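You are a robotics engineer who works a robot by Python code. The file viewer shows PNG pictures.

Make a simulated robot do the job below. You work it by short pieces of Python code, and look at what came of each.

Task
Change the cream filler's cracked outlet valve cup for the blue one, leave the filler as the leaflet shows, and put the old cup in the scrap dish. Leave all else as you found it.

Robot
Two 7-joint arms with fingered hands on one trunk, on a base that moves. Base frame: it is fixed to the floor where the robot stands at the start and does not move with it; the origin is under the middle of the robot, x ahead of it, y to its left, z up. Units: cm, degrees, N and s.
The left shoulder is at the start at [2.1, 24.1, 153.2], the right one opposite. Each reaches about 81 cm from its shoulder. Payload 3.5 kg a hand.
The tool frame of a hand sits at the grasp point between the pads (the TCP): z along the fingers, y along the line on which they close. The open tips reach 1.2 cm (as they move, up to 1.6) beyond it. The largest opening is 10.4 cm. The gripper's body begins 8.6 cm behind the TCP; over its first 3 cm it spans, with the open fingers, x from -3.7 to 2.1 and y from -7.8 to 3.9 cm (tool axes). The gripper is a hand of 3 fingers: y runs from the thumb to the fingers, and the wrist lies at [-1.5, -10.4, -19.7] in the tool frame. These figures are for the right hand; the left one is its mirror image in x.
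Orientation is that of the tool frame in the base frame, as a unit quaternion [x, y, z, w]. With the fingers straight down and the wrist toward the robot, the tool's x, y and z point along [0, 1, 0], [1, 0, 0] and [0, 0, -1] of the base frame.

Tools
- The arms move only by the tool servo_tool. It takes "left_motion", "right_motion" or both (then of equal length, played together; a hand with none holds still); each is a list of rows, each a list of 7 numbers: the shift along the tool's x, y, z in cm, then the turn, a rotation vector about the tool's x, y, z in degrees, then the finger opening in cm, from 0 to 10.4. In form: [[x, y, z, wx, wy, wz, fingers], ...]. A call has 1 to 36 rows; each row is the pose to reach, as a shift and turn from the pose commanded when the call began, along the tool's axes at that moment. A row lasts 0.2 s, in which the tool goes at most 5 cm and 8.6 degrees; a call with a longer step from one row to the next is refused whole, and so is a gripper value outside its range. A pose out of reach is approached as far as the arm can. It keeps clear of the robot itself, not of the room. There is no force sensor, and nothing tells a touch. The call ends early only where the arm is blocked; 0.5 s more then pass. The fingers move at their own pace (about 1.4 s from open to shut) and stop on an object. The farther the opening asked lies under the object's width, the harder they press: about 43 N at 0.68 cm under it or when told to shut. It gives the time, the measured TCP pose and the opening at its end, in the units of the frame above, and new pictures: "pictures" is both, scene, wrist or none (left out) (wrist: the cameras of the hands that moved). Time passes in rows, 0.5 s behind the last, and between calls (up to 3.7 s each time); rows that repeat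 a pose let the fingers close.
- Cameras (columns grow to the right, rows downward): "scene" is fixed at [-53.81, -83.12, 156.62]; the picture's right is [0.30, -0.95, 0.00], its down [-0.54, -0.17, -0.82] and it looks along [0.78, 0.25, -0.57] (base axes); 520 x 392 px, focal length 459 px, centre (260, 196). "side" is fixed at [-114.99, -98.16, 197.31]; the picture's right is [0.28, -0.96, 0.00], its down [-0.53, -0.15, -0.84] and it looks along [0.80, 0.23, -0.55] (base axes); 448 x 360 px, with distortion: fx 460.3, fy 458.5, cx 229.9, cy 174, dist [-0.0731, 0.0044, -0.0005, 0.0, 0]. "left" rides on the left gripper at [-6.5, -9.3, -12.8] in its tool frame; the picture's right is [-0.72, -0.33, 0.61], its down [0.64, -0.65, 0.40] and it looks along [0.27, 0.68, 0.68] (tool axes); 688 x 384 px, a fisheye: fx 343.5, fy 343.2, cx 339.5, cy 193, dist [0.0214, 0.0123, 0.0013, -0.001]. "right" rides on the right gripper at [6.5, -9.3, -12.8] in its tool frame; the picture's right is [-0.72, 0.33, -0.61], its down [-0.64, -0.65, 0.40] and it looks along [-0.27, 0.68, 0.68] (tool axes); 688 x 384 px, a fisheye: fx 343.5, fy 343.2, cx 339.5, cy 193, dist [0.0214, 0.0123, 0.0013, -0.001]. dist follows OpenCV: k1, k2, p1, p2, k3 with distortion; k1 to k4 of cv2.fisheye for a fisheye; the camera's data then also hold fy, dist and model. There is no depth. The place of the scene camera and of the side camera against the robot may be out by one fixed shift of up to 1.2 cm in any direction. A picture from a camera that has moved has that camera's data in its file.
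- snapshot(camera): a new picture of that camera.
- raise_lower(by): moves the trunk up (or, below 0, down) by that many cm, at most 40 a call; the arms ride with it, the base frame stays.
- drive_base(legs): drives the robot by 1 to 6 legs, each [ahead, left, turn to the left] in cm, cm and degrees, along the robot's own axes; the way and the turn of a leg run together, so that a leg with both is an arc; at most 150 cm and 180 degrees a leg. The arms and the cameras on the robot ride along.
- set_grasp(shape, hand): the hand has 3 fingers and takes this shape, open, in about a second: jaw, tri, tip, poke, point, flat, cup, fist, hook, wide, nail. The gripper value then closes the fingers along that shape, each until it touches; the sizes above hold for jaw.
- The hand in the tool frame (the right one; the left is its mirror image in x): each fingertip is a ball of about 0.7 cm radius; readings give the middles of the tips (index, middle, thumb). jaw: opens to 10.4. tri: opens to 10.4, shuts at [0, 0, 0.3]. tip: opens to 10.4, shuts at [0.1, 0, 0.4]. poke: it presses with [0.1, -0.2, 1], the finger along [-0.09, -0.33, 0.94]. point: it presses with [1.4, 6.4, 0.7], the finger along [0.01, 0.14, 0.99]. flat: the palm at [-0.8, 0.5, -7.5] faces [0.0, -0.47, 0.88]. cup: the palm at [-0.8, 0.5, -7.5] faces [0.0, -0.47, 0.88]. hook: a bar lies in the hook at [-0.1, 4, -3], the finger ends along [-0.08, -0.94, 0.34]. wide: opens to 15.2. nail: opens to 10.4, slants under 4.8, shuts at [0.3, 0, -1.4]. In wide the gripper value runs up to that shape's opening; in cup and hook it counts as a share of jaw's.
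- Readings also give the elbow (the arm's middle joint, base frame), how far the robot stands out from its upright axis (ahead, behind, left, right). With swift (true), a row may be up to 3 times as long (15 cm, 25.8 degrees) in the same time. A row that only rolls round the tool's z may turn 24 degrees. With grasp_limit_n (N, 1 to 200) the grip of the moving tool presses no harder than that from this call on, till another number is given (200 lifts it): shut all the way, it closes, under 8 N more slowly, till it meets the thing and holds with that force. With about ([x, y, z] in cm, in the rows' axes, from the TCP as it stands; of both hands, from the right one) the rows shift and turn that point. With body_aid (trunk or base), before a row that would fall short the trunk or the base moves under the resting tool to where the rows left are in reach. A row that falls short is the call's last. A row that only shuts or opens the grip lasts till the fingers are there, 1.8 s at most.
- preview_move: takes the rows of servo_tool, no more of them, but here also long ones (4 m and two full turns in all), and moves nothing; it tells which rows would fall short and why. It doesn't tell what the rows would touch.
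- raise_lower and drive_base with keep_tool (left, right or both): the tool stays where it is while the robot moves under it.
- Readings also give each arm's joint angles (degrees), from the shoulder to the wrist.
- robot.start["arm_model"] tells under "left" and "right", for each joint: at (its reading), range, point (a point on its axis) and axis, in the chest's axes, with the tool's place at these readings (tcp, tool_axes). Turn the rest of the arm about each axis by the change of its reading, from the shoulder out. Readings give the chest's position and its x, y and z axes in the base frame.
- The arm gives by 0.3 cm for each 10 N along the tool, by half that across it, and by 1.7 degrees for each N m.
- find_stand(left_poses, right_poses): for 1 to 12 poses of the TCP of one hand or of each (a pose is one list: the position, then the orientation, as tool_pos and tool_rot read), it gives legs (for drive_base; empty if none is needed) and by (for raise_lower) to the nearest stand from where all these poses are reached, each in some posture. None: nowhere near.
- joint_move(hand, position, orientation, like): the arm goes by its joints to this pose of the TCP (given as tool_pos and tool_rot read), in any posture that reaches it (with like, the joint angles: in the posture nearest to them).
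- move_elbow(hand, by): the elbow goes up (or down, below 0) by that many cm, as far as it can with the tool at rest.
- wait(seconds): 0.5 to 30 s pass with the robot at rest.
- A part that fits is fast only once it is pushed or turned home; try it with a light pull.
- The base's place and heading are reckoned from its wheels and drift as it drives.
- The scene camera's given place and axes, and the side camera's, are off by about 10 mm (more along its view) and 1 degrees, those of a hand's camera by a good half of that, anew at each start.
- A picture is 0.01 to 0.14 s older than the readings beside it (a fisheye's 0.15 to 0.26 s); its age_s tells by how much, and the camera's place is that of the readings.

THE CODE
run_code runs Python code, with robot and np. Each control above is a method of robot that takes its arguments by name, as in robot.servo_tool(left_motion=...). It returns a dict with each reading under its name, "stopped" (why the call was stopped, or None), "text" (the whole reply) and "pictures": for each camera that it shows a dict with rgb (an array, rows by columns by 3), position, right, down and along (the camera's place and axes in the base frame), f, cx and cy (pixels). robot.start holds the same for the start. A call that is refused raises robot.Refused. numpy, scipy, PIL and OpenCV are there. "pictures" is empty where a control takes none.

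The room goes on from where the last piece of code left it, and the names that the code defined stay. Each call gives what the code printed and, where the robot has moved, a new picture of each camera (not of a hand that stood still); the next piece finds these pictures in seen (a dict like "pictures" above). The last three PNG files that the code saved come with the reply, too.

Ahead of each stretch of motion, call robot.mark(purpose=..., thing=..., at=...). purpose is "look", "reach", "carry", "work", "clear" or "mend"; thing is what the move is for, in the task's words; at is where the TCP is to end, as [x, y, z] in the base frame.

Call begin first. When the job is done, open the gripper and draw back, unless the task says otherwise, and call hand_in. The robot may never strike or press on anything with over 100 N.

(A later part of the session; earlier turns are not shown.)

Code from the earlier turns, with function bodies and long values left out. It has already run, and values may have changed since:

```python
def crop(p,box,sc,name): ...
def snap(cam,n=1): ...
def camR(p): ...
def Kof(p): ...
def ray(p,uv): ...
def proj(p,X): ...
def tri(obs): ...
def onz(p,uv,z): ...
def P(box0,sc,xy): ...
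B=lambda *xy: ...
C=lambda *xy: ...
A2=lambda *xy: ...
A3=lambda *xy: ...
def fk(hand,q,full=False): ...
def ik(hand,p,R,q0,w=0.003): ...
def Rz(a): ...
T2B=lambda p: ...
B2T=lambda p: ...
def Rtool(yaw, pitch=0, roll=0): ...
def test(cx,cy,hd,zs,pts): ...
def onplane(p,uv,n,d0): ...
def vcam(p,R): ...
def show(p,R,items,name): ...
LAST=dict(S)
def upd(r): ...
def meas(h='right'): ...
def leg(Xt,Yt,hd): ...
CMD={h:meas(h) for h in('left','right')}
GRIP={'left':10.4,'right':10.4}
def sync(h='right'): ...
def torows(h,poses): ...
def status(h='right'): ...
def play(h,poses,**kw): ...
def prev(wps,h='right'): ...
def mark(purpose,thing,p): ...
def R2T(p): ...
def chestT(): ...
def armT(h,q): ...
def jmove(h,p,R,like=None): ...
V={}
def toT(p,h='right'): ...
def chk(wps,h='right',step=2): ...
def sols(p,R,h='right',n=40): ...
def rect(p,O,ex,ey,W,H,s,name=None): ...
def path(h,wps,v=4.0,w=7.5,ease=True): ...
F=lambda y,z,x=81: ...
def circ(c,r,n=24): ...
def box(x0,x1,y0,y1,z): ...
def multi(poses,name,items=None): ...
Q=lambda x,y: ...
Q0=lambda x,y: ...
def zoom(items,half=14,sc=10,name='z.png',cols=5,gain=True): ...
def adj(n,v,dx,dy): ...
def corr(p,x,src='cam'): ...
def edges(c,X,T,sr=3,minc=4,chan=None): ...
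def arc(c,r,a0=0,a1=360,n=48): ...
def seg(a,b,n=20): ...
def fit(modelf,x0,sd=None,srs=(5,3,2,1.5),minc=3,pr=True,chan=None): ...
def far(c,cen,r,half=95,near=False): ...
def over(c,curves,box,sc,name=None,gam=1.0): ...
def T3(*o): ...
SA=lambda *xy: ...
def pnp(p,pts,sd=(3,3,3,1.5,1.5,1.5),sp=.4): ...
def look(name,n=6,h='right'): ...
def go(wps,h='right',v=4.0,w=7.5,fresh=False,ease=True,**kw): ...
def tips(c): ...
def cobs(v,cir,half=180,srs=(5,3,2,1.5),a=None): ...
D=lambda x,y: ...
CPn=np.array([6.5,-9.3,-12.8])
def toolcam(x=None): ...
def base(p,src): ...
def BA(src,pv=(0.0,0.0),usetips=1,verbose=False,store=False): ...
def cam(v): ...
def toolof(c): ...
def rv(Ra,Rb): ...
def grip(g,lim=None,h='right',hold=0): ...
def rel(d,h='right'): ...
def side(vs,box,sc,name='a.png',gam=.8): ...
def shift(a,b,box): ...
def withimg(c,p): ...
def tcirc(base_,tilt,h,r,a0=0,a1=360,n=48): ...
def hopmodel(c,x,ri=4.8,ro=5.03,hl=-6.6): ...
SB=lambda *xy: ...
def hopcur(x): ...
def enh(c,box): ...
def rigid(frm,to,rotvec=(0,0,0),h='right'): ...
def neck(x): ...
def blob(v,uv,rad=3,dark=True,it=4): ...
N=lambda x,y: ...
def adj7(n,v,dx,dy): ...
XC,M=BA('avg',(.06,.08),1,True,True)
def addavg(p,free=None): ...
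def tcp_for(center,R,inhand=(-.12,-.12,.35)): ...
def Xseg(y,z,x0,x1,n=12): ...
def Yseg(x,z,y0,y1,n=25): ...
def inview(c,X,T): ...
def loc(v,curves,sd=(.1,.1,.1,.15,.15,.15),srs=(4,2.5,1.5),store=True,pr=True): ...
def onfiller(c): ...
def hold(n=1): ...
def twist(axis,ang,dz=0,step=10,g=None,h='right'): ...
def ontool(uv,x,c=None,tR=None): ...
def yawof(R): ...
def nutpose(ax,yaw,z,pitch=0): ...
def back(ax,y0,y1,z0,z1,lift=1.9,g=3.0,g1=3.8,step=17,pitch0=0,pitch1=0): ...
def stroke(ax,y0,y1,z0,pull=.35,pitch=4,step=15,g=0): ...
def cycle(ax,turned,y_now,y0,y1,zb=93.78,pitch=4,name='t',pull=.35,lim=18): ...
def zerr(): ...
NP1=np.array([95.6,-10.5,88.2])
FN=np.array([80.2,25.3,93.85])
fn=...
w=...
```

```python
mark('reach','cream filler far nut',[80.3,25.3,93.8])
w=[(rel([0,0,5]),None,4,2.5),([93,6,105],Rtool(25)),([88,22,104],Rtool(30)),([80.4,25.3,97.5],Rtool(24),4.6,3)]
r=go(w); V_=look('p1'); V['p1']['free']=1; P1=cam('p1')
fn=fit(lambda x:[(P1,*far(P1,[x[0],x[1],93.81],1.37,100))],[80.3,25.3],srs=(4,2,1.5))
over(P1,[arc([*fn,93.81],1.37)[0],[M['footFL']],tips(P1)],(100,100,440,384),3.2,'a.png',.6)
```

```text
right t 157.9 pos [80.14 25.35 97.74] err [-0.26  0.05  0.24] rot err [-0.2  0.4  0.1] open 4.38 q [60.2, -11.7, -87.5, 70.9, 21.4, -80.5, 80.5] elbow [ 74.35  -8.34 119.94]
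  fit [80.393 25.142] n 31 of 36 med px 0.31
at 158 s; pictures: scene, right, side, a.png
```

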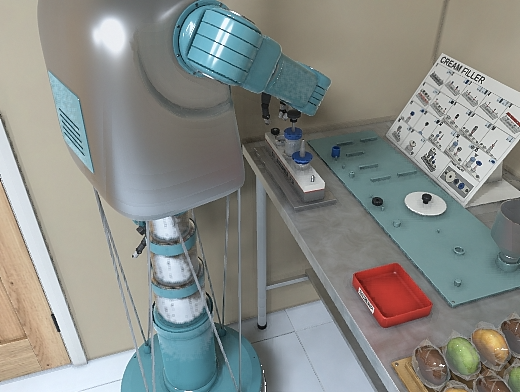

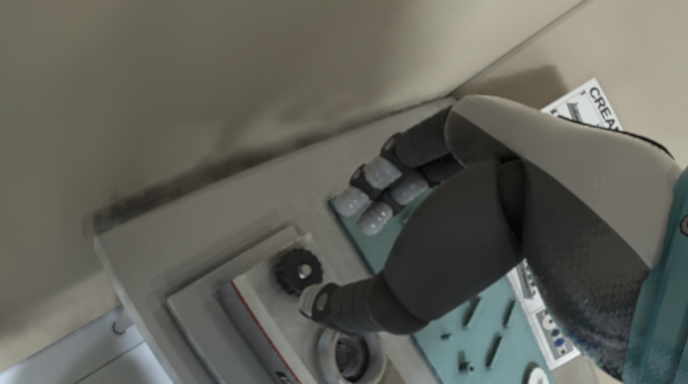

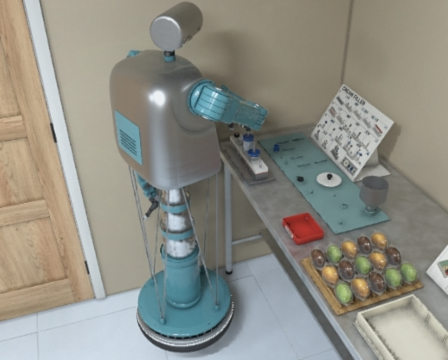

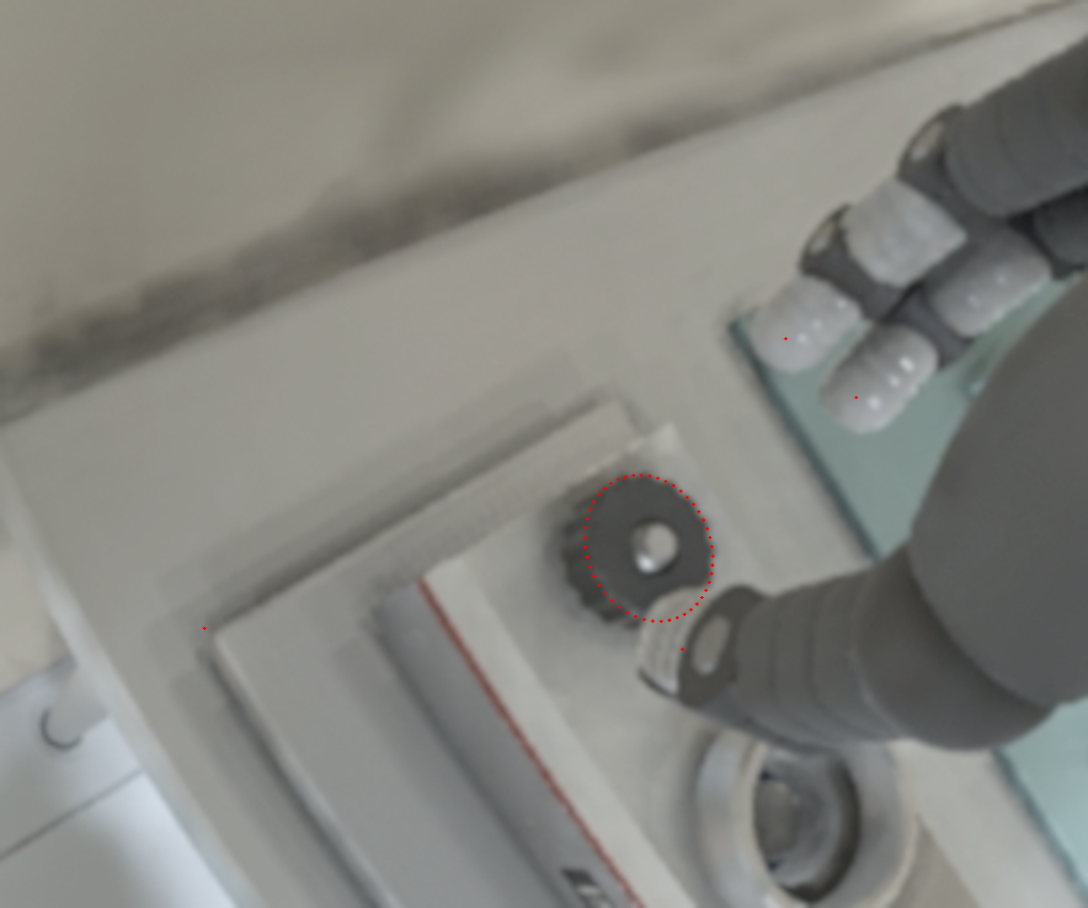

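```python
t,R=toolof(P1); print(t,CMD['right'][0])
AX2=np.r_[(CMD['right'][0]+np.r_[fn,0]-t)[:2],0]; print(AX2)
ps=path('right',[(*nutpose(AX2,22,93.75),4.0)],v=2); ps.append((*ps[-1][:2],0))
play('right',ps,grasp_limit_n=22); look('p2',4); print(LAST['right_fingertips'])
mark('work','cream filler far nut',[80.3,25.3,93.8])
play('right',stroke(AX2,22,92,93.75,0,0,step=12)); look('p3'); print(LAST['right_fingertips']); TURN2=70
side(['p2','p3'],(290,205,380,295),8,gam=.5)
```

```text
[80.29056943 25.36555477 97.76312559] [80.4 25.3 97.5]
[80.50226825 25.07618024  0.        ]
right t 161.1 pos [80.38 25.37 93.94] err [-0.1   0.16  0.19] rot err [-0.1  0.5  0.2] open 2.02 q [56.6, -13.6, -89.0, 63.7, 18.2, -75.9, 82.1] elbow [ 72.75  -7.56 118.76]
[[0.53, 1.41, 0.33], [-1.1, 1.13, 0.35], [-0.03, -2.12, 0.29]]
right t 163.0 pos [80.06 25.41 94.  ] err [-0.31  0.31  0.23] rot err [0.3 0.2 0.1] open 1.77 q [64.9, -2.9, -92.6, 61.0, 72.2, -39.2, -9.6] elbow [ 77.36 -11.6  121.25]
[[0.66, 1.39, 0.28], [-0.98, 1.16, 0.32], [0.14, -2.13, 0.32]]
at 163 s; pictures: scene, right, side, a.png
```

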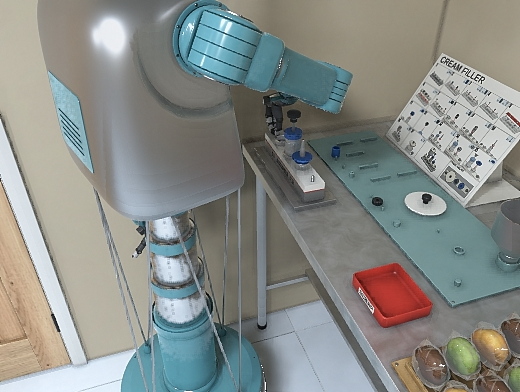

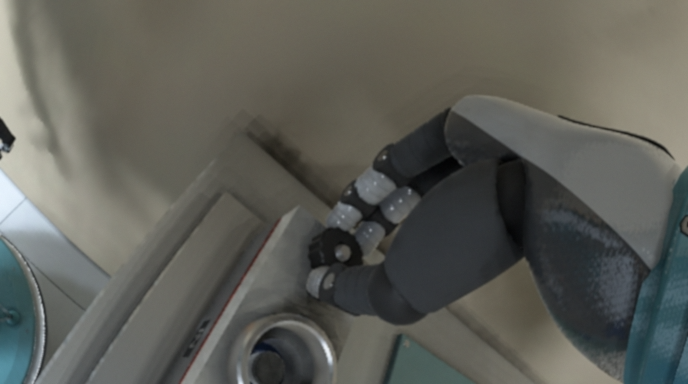

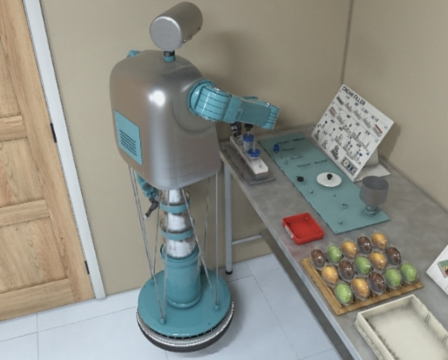

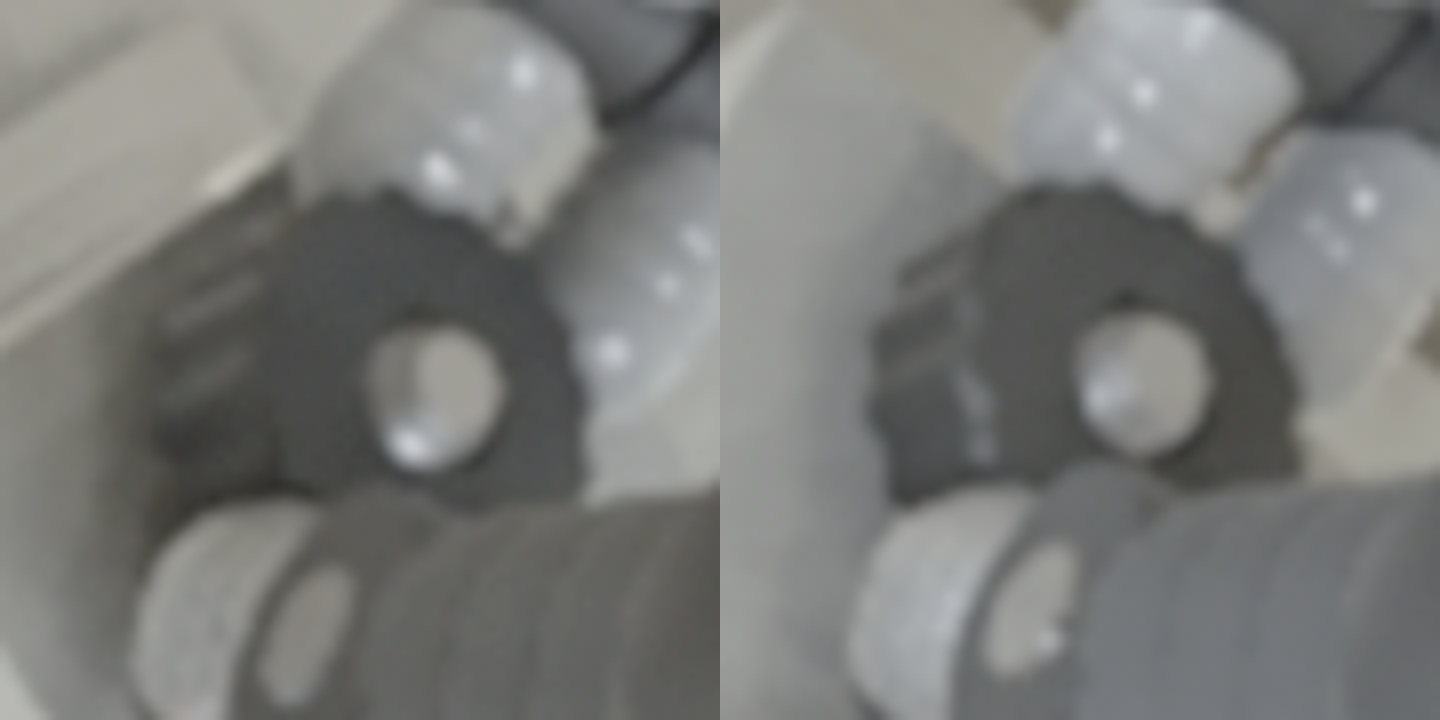

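```python
p,R=CMD['right']
mark('reach','cream filler far nut',[81.5,23.8,93.8])
play('right',[(p,R,3.2)]+path('right',[(p+[0,0,2],R,3.2,1.5),([81.0,23.8,98.5],Rtool(50),3.2,2)])[0:]); 
r=upd(robot.set_grasp(shape='poke',hand='right')); print(r['text']); GRIP['right']=LAST['right_opening']
look('p4'); V['p4']['free']=1; P4=cam('p4')
fn=fit(lambda x:[(P4,*far(P4,[x[0],x[1],93.83],1.37,100))],[80.3,25.3],srs=(4,2,1.5))
over(P4,[arc([*fn,93.81],1.37)[0],[M['footFL']],tips(P4)],(100,100,440,384),3.2,'a.png',.6)
```

```text
right t 166.3 pos [80.92 23.95 98.57] err [-0.08  0.15  0.07] rot err [ 0.1  0.  -0. ] open 3.21 q [64.5, -0.6, -89.3, 81.1, 31.3, -64.7, 58.6] elbow [ 78.07 -13.09 121.27]
time_s: 167.9
left_tool_pos: [42.66, -15.52, 56.01]
left_tool_rot: [0.875, 0.447, -0.054, -0.18]
left_opening: 10.4
left_shape: jaw
left_fingertips: [[-0.57, 5.82, 0.32], [1.06, 5.86, 0.4], [-0.01, -5.93, 0.24]]
left_joint angles: [-15.8, 3.8, 0.6, 33.1, -9.3, 0.7, 8.6]
left_elbow: [35.76, -12.79, 105.93]
right_tool_pos: [67.12, -51.16, 98.57]
right_tool_rot: [0.729, 0.684, 0.001, 0.0]
right_opening: 0.0
right_shape: poke
right_fingertips: [[0.16, 0.32, 0.43], [-0.91, -0.31, -4.46], [1.11, 0.08, -3.86]]
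right_joint angles: [64.5, -0.5, -89.3, 81.1, 31.3, -64.7, 58.6]
right_elbow: [35.54, -70.73, 121.27]
trunk travel left (down, up): [-44.7, 30.7]
robot x, y, heading: [23.88, -36.3, -35.5]
stands out: [49.2, 24.0, 32.4, 29.4]
chest position: [24.44, -36.89, 135.28]
chest axes: [[0.8143, -0.5791, -0.04], [0.5795, 0.815, 0.0], [0.0326, -0.0232, 0.9992]]
  fit [80.217 25.249] n 36 of 36 med px 0.3
at 168 s; pictures: scene, right, side, a.png
```

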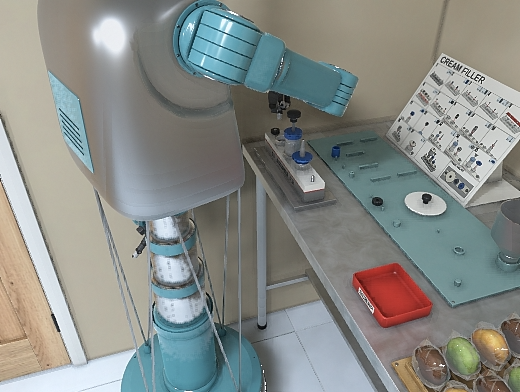

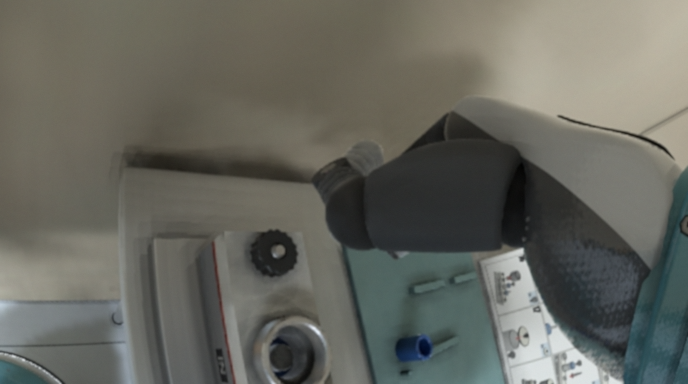

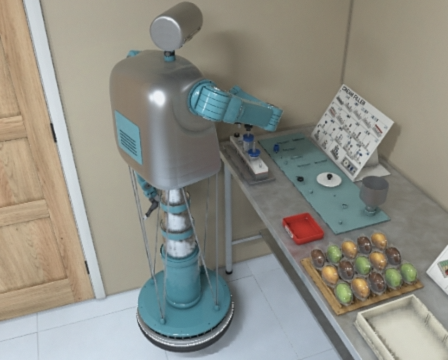

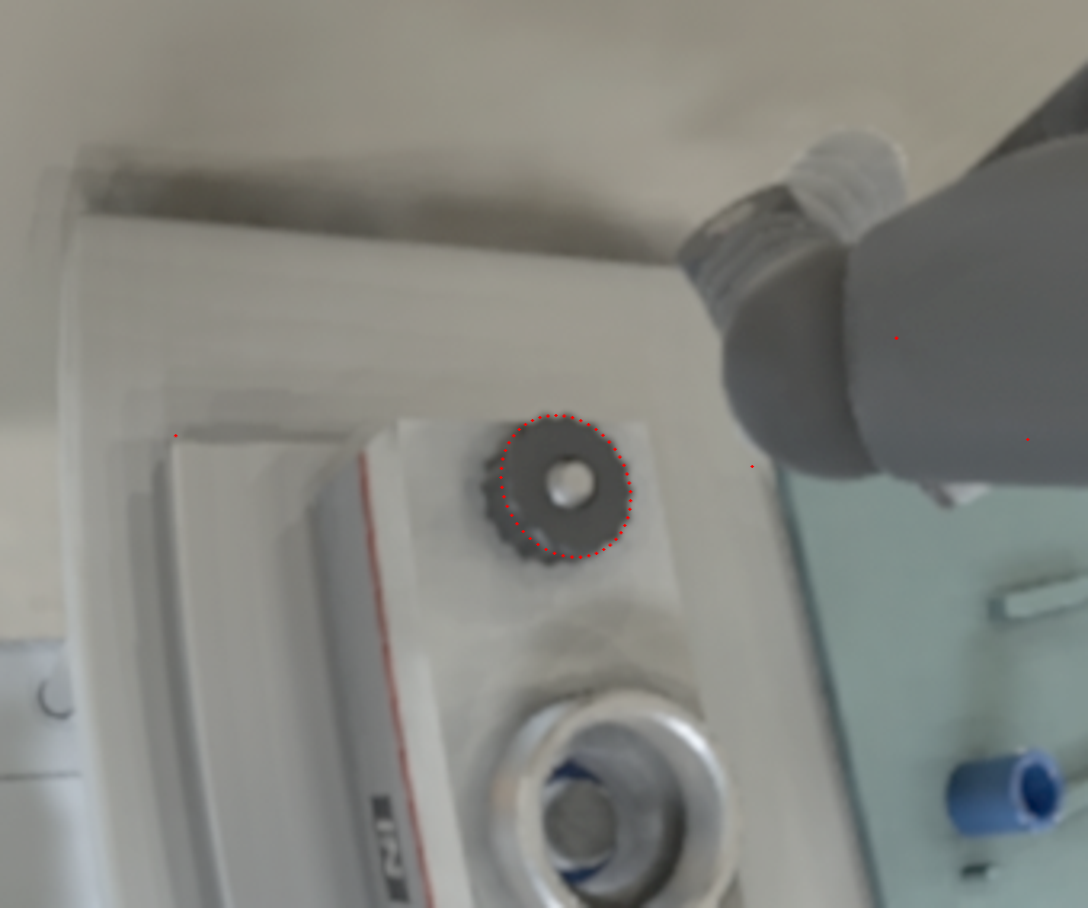

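```python
t,R=toolof(P4); print((CMD['right'][0]+np.r_[fn,0]-t)[:2])
AX2=np.array([80.42,25.1,0]); RP=Rtool(50); TIP=np.array([.16,.1,.38])
def orb(ax,ang,rad,z,R=None):
    R=RP if R is None else R; a=np.radians(ang); return np.array([ax[0]+rad*np.cos(a),ax[1]+rad*np.sin(a),z])-R@TIP,R,0.
r=go([orb(AX2,-30,2.75,96),orb(AX2,-30,2.75,93.45)],v=1.6); look('p5'); V['p5']['free']=1; P5=cam('p5'); print(LAST['right_fingertips'])
fn=fit(lambda x:[(P5,*far(P5,[x[0],x[1],93.83],1.37,100))],[80.3,25.3],srs=(4,2,1.5))
t,R=toolof(P5); print('nut in cmd frame',(CMD['right'][0]+np.r_[fn,0]-t)[:2],'z off',t[2]-CMD['right'][0][2])
over(P5,[arc([*fn,93.81],1.37)[0],[M['footFL']],tips(P5)],(200,120,440,330),4.5,'a.png',.6)
```

```text
[80.21066049 25.11182758]
right t 169.6 pos [82.86 23.62 93.98] err [-0.    0.08  0.15] rot err [ 0.1  0.  -0. ] open 0.0 q [61.5, -1.3, -91.7, 72.2, 29.8, -56.2, 56.8] elbow [ 77.17 -12.61 119.77]
[[0.18, -0.11, 0.38], [-0.86, -0.27, -4.67], [0.63, -0.35, -4.13]]
  fit [80.288 25.317] n 36 of 36 med px 0.3
nut in cmd frame [80.23044136 25.20778651] z off 0.1567844549856403
at 170 s; pictures: scene, right, side, a.png
```

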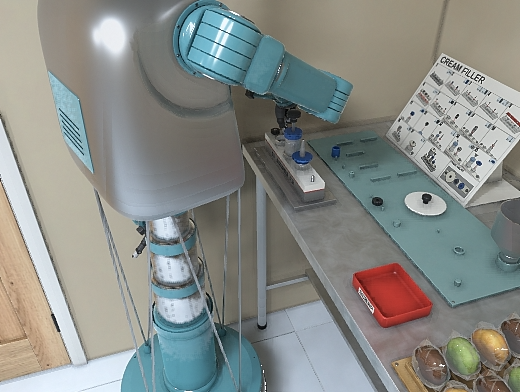

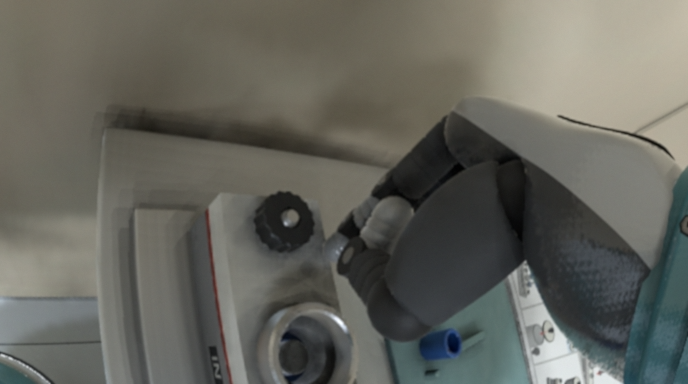

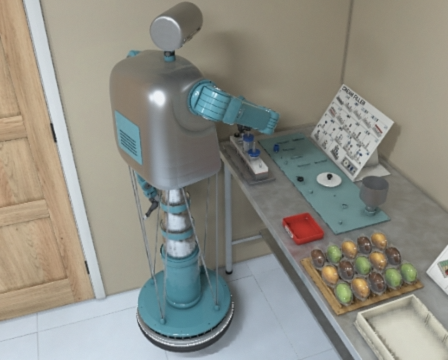

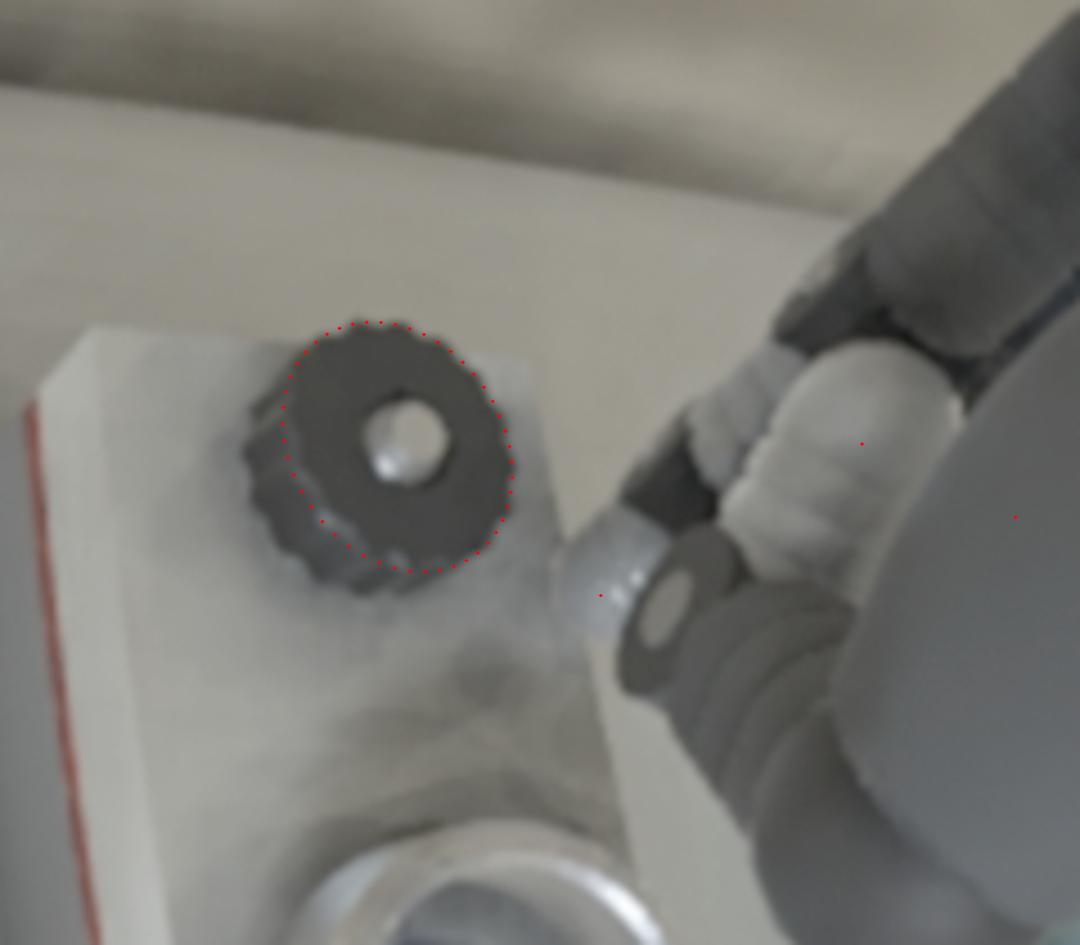

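```python
AX2=np.array([80.28,25.16,0]); TIP=np.array([.18,-.08,.38])
def orbit(ax,a0,a1,rad,z0,z1,R=None,step=24,lead=True,out=True):
    s=np.sign(a1-a0); n=int(np.ceil(abs(a1-a0)/step)); ps=[]
    if lead: ps+=[orb(ax,a0,rad+.35,z0,R)]
    ps+=[orb(ax,a0+(a1-a0)*f,rad,z0+(z1-z0)*f,R) for f in np.arange(.5 if lead else 1,n+.01)/n]
    if out: ps+=[orb(ax,a1+s*8,rad+.45,z1,R),orb(ax,a1+s*10,rad+.75,z1,R),orb(ax,a1+s*10,rad+.8,z1,R)]
    return ps
mark('work','cream filler far nut',[82.5,24,93.8])
r=play('right',orbit(AX2,-30,325,1.82,93.35,93.45)); look('p6'); print(LAST['right_fingertips'])
side(['p5','p6'],(245,180,345,270),7.5,gam=.5)
```

```text
right t 173.6 pos [82.77 24.05 93.89] err [-0.07  0.05  0.06] rot err [-0.2  0.3 -0.2] open 0.0 q [61.4, -2.4, -91.2, 70.6, 30.3, -56.2, 56.2] elbow [ 76.71 -11.94 119.67]
[[0.22, 0.1, 0.29], [-0.86, -0.27, -4.67], [0.63, -0.35, -4.13]]
at 174 s; pictures: scene, right, side, a.png
```

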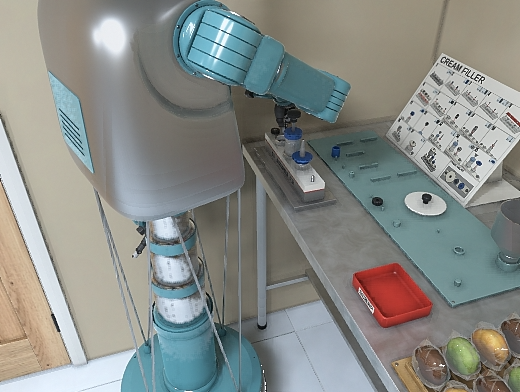

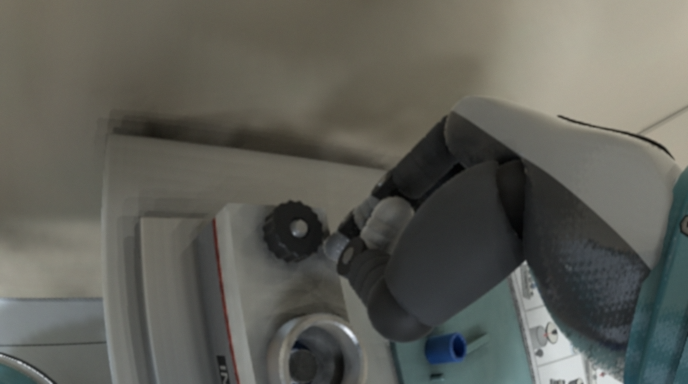

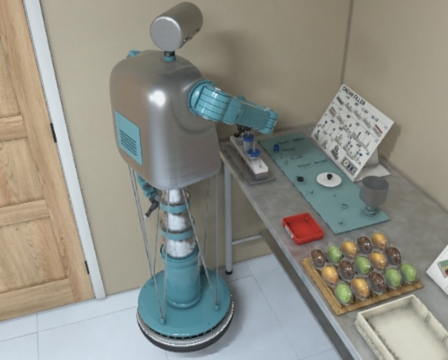

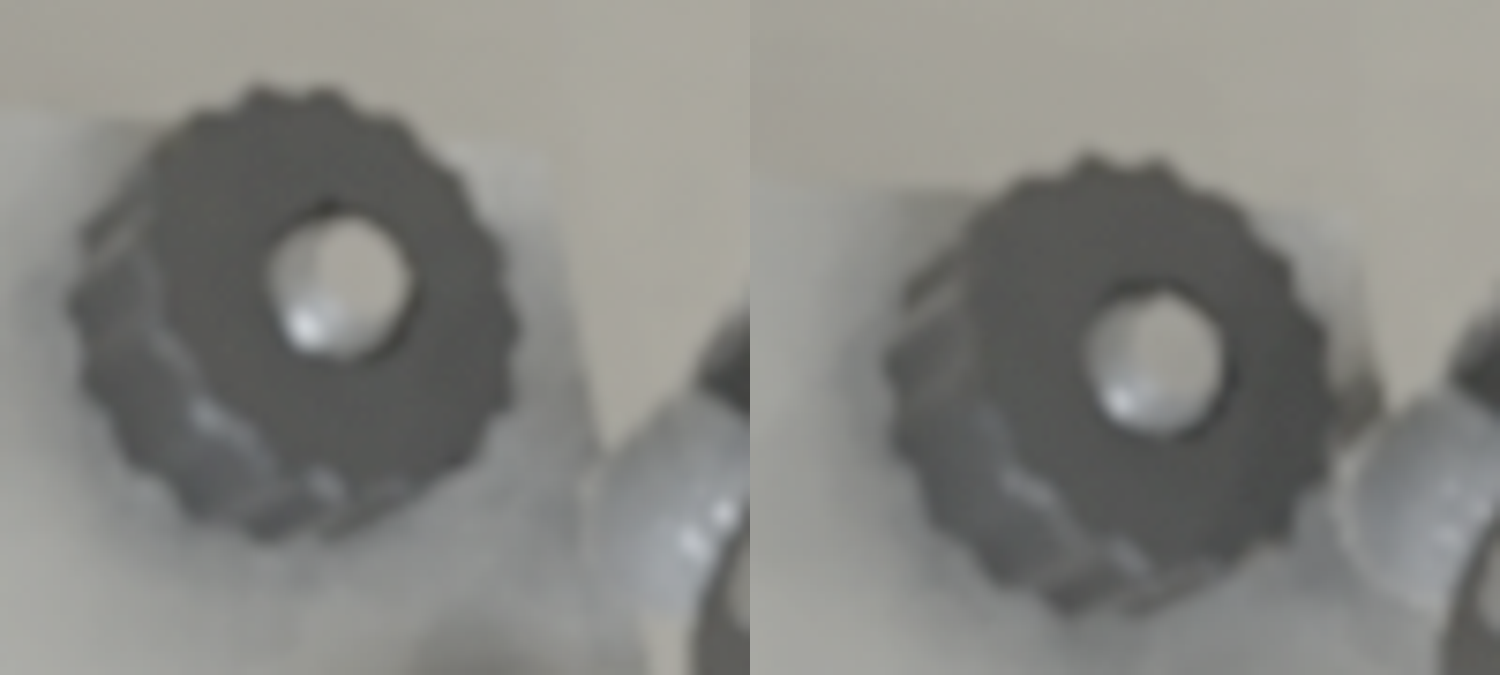

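```python
r=play('right',orbit(AX2,-20,330,1.35,93.35,93.42,out=False)); look('p7'); print(LAST['right_fingertips'])
side(['p6','p7'],(255,185,375,285),6.3,gam=.5)
```

```text
right t 177.3 pos [81.76 24.08 93.93] err [ 0.28 -0.12  0.13] rot err [-0.1 -0.  -0.3] open 0.0 q [61.0, -2.4, -91.7, 72.8, 28.9, -58.0, 58.0] elbow [ 76.74 -12.23 119.64]
[[0.19, -0.11, 0.28], [-0.86, -0.27, -4.67], [0.53, -0.44, -4.13]]
at 177 s; pictures: scene, right, side, a.png
```

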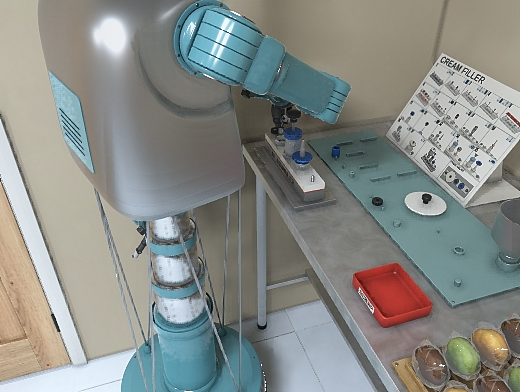

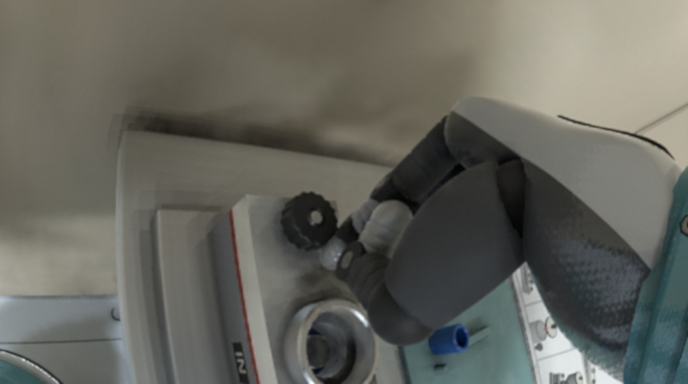

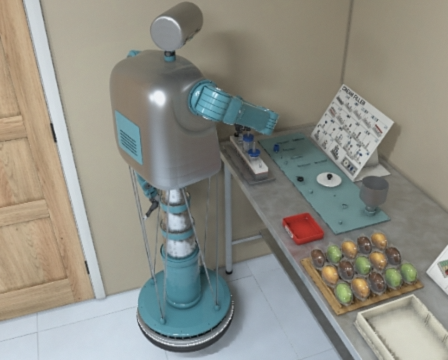

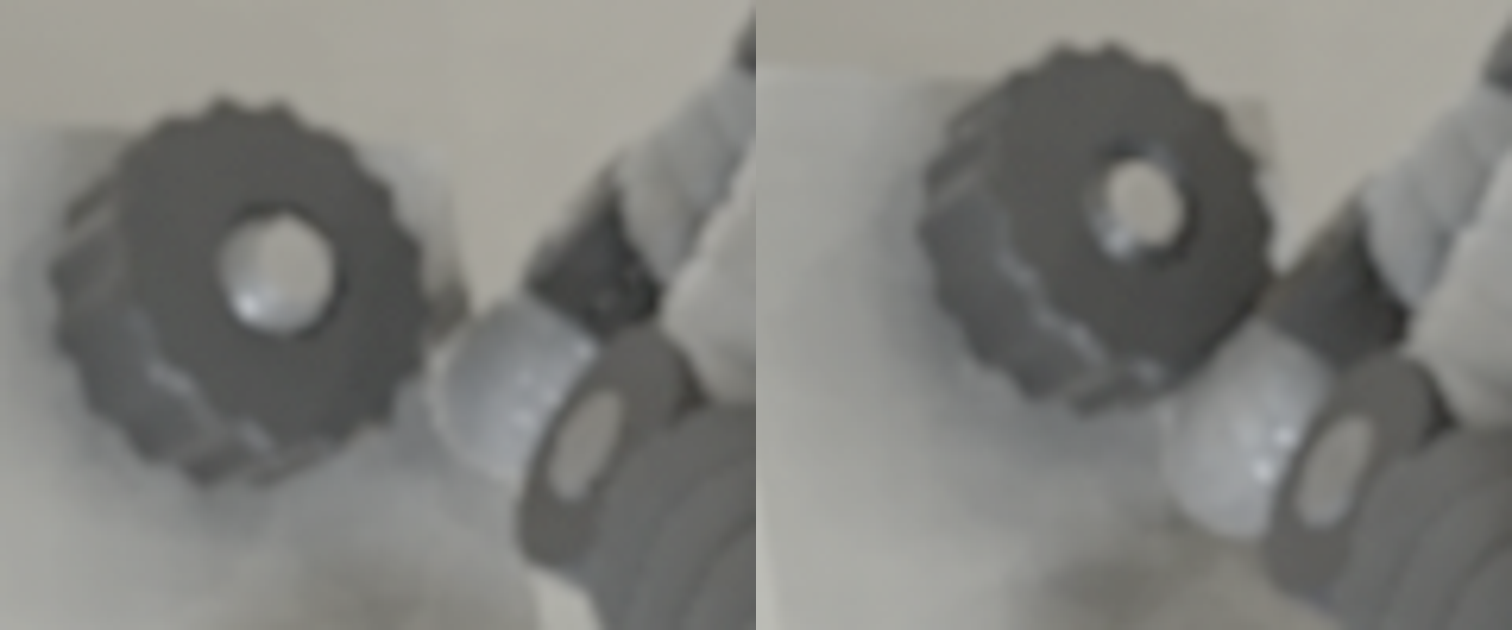

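```python
r=play('right',orbit(AX2,330,330+700,1.42,93.5,93.75,lead=False)); look('p8'); print(LAST['right_fingertips'])
side(['p7','p8'],(255,185,375,285),6.3,gam=.5)
```

```text
right t 184.4 pos [81.95 23.76 94.3 ] err [-0.22  0.08  0.17] rot err [-0.1  0.1 -0.1] open 0.0 q [61.7, -1.5, -91.8, 73.5, 29.9, -57.7, 57.8] elbow [ 77.18 -12.74 119.88]
[[0.2, 0.11, 0.33], [-0.86, -0.27, -4.67], [0.64, -0.3, -4.2]]
at 184 s; pictures: scene, right, side, a.png
```

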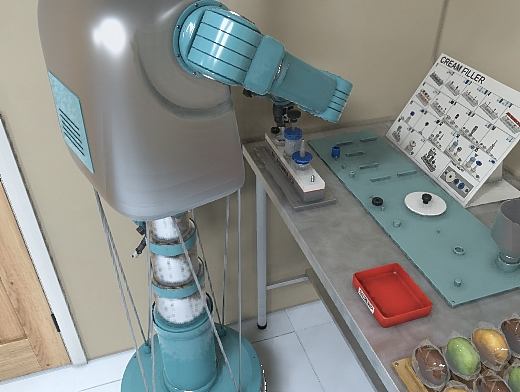

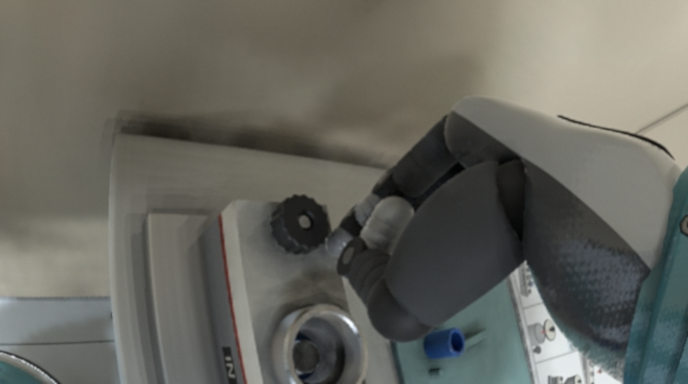

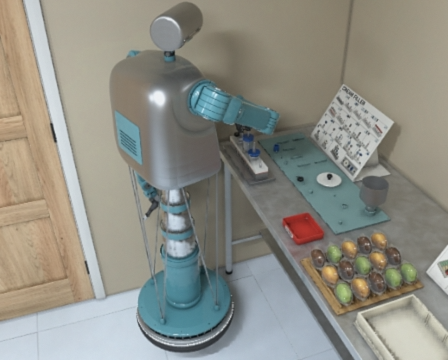

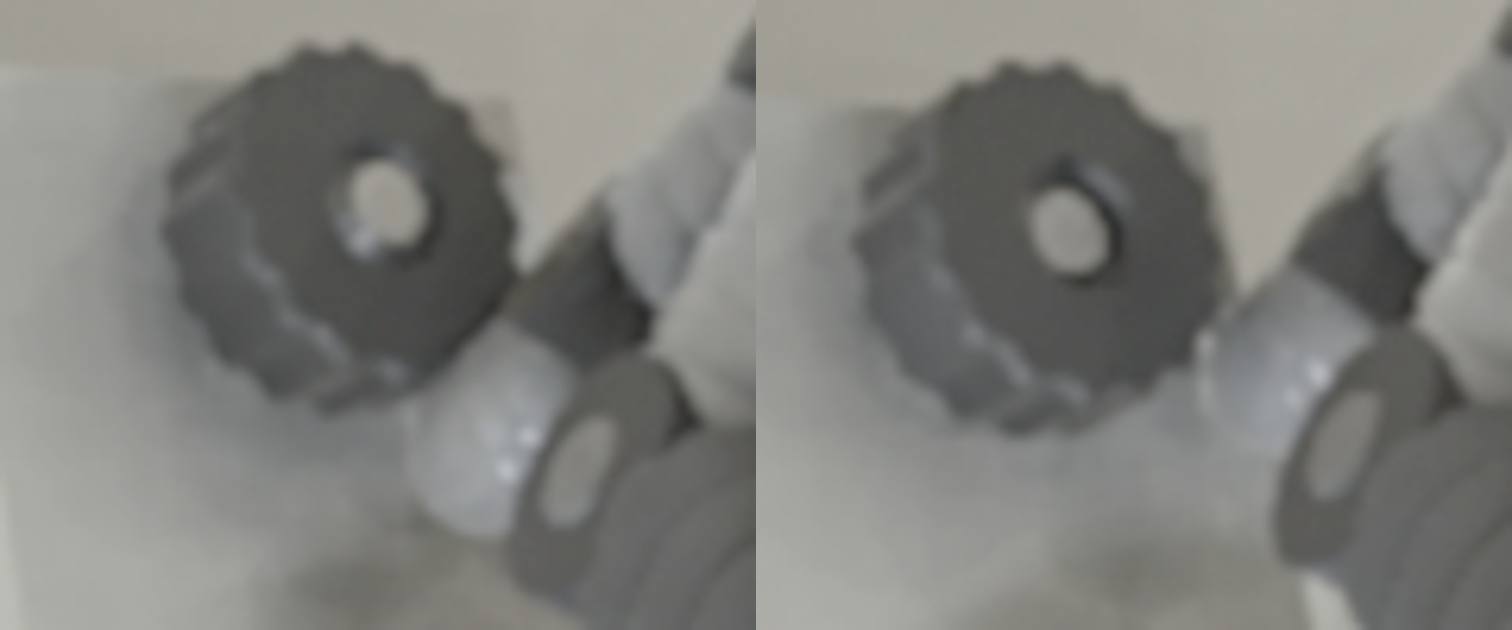

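```python
def nutrise(v,xy0,z0=94.0,arcs=None):
    c=cam(v)
    xy=fit(lambda x:[(c,*far(c,[x[0],x[1],z0],1.35,85))],xy0,srs=(6,3,2),pr=False)
    # stud top centre: brightest patch
    u=blob(v,proj(c,[*xy,94.05]),6,dark=False)
    s=onz(c,u,94.11)
    z=fit(lambda x:[(c,*far(c,[s[0],s[1],x[0]],1.35,85))],[z0],srs=(5,3,2),pr=False)
    return s,z.round(2)
for v,z in(('p7',94.0),('p8',94.3),('n18',94.1),('n19',94.2),('n20',94.27)):
    print(v,nutrise(v,[80.28,25.3] if v[0]=='p' else [80.27,-3.27],z))
```

```text
p7 (array([80.52, 25.7 , 94.11]), array([94.01]))
p8 (array([80.3 , 25.35, 94.11]), array([94.24]))
n18 (array([79.97, -3.26, 94.11]), array([94.12]))
n19 (array([79.89, -3.28, 94.11]), array([94.2]))
n20 (array([79.88, -3.23, 94.11]), array([94.29]))
at 184 s; pictures: none, as the robot has not moved
```

```python
r=play('right',orbit(AX2,320,320+350,1.38,93.7,93.8)); look('p9'); print(LAST['right_fingertips'])
side(['p8','p9'],(255,185,375,285),6.3,gam=.5); print(nutrise('p9',[80.28,25.3],94.3))
```

```text
right t 188.7 pos [82.01 23.63 94.24] err [-0.13 -0.08  0.06] rot err [-0.1  0.2 -0.1] open 0.0 q [61.7, -1.4, -91.8, 73.8, 29.8, -57.8, 57.9] elbow [ 77.08 -12.7  119.8 ]
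[[0.2, 0.11, 0.33], [-0.86, -0.27, -4.67], [0.64, -0.3, -4.2]]
(array([80.27, 25.23, 94.11]), array([94.44]))
at 189 s; pictures: scene, side, a.png
```

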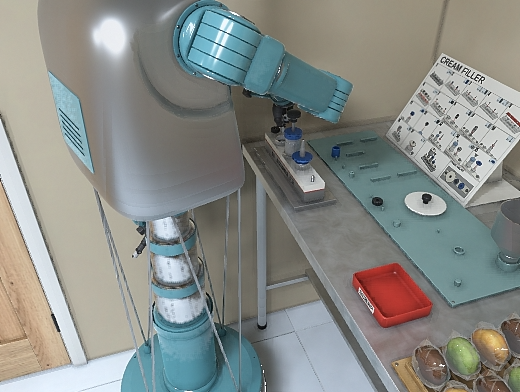

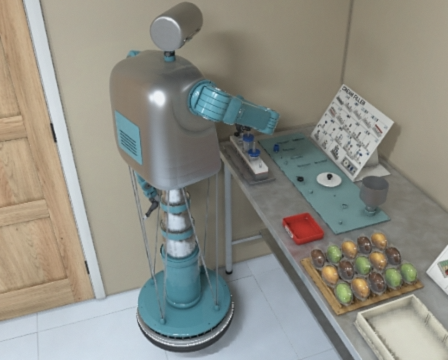

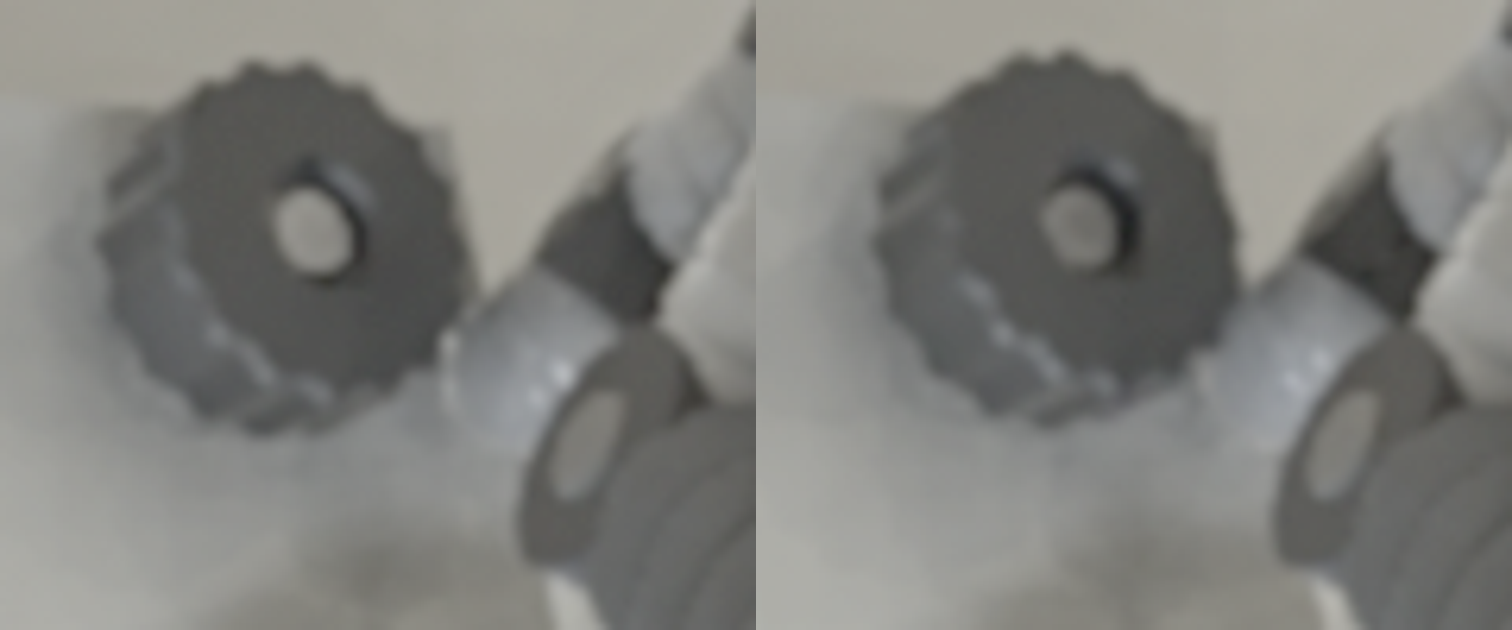

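```python
mark('reach','cream filler far nut',[80.3,25.3,94.3])
r=go([(rel([.2,-.1,2]),None,0,1.5),([80.4,25.0,98.3],Rtool(45),0,2)])
r=upd(robot.set_grasp(shape='jaw',hand='right')); GRIP['right']=10.4; print(LAST['right_opening'],LAST['right_fingertips'])
AX2=np.array([80.36,25.12,0])
ps=path('right',[(*nutpose(AX2,42,97),5.0),(*nutpose(AX2,40,94.25),4.0)],v=.9)
play('right',ps); look('p10',4); print(LAST['right_fingertips'])
side(['p10'],(260,170,400,320),6,gam=.5)
```

```text
right t 190.1 pos [80.3  25.06 98.34] err [-0.1   0.06  0.04] rot err [0.1 0.1 0.2] open 0.0 q [64.3, -4.2, -90.1, 78.1, 29.5, -67.4, 64.3] elbow [ 77.21 -11.1  121.27]
9.61 [[0.4, 5.28, 0.45], [-1.1, 5.11, 0.55], [-0.02, -5.61, 0.26]]
right t 193.2 pos [80.25 25.26 94.16] err [-0.05  0.02 -0.09] rot err [-0.   0.5  0.2] open 4.02 q [59.6, -7.5, -91.5, 70.4, 24.2, -65.4, 68.7] elbow [ 75.06 -10.   119.34]
[[0.68, 2.61, 0.42], [-1.07, 2.69, 0.28], [0.02, -2.81, 0.25]]
at 193 s; pictures: scene, right, side, a.png
```

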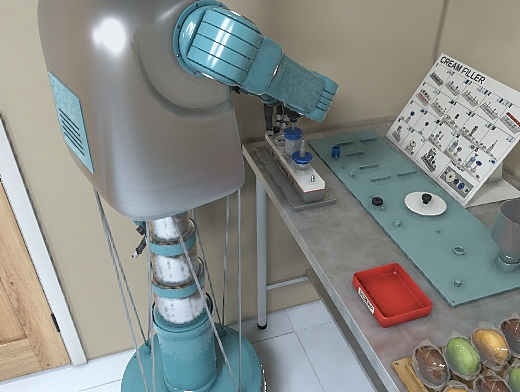

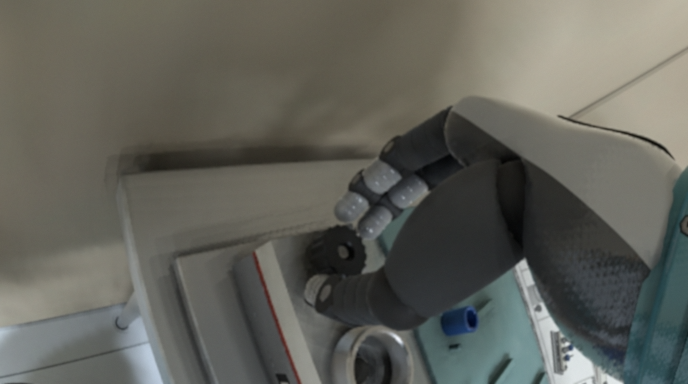

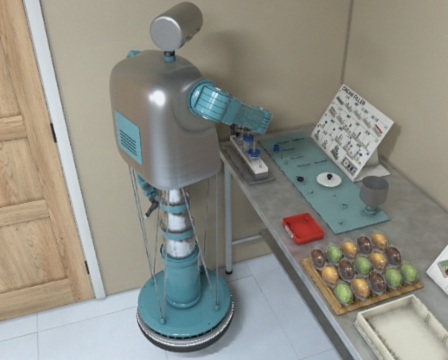

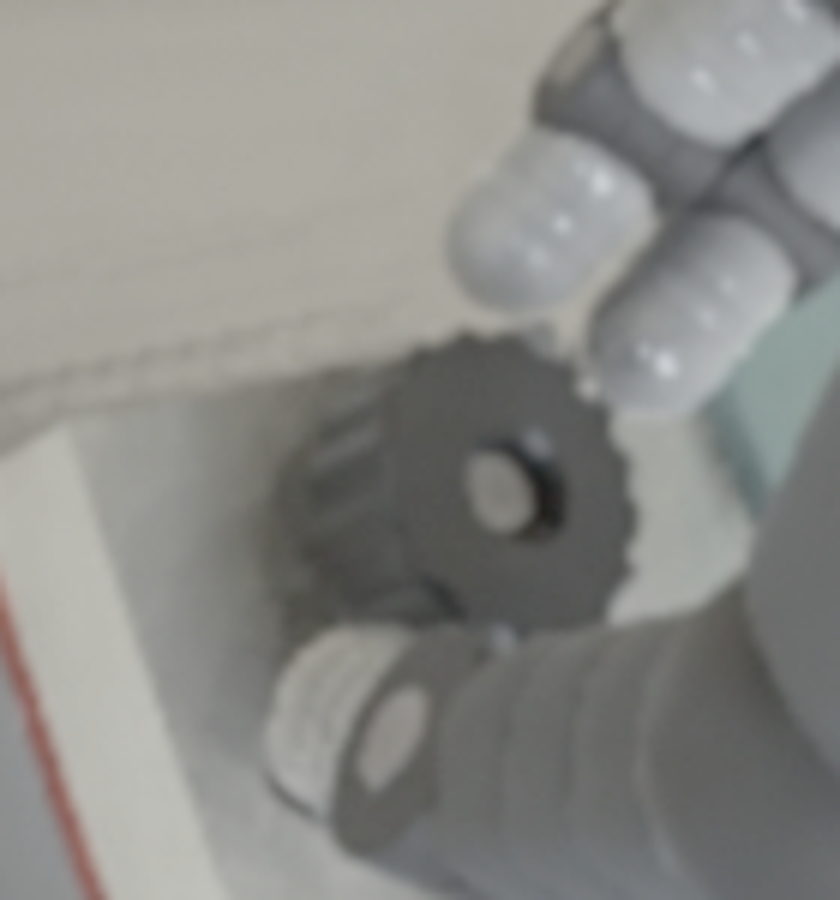

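```python
r=grip(0,18); print(LAST['right_fingertips'])
mark('work','cream filler far nut',[80.3,25.3,94.8])
play('right',stroke(AX2,40,70,94.25,.45,0,step=10),swift=True); look('p11'); print(LAST['right_fingertips'],zerr())
side(['p10','p11'],(290,205,380,295),8,gam=.5)
```

```text
right t 194.7 pos [80.3  25.28 94.18] err [ 0.    0.04 -0.07] rot err [0.1 0.3 0.2] open 2.18 q [59.7, -7.5, -91.5, 70.3, 24.2, -65.3, 68.7] elbow [ 75.06 -10.   119.34]
[[0.59, 1.46, 0.37], [-1.08, 1.43, 0.45], [-0.09, -2.29, 0.22]]
right t 196.2 pos [80.14 25.41 94.75] err [-0.11  0.22 -0.01] rot err [ 0.   0.4 -0.3] open 1.82 q [64.2, -1.8, -93.0, 71.0, 44.2, -46.6, 34.0] elbow [ 77.55 -12.29 121.23]
[[0.78, 1.42, 0.48], [-1.09, 1.32, 0.38], [0.08, -2.09, 0.31]] 0.07920816554324972
at 196 s; pictures: scene, right, side, a.png
```

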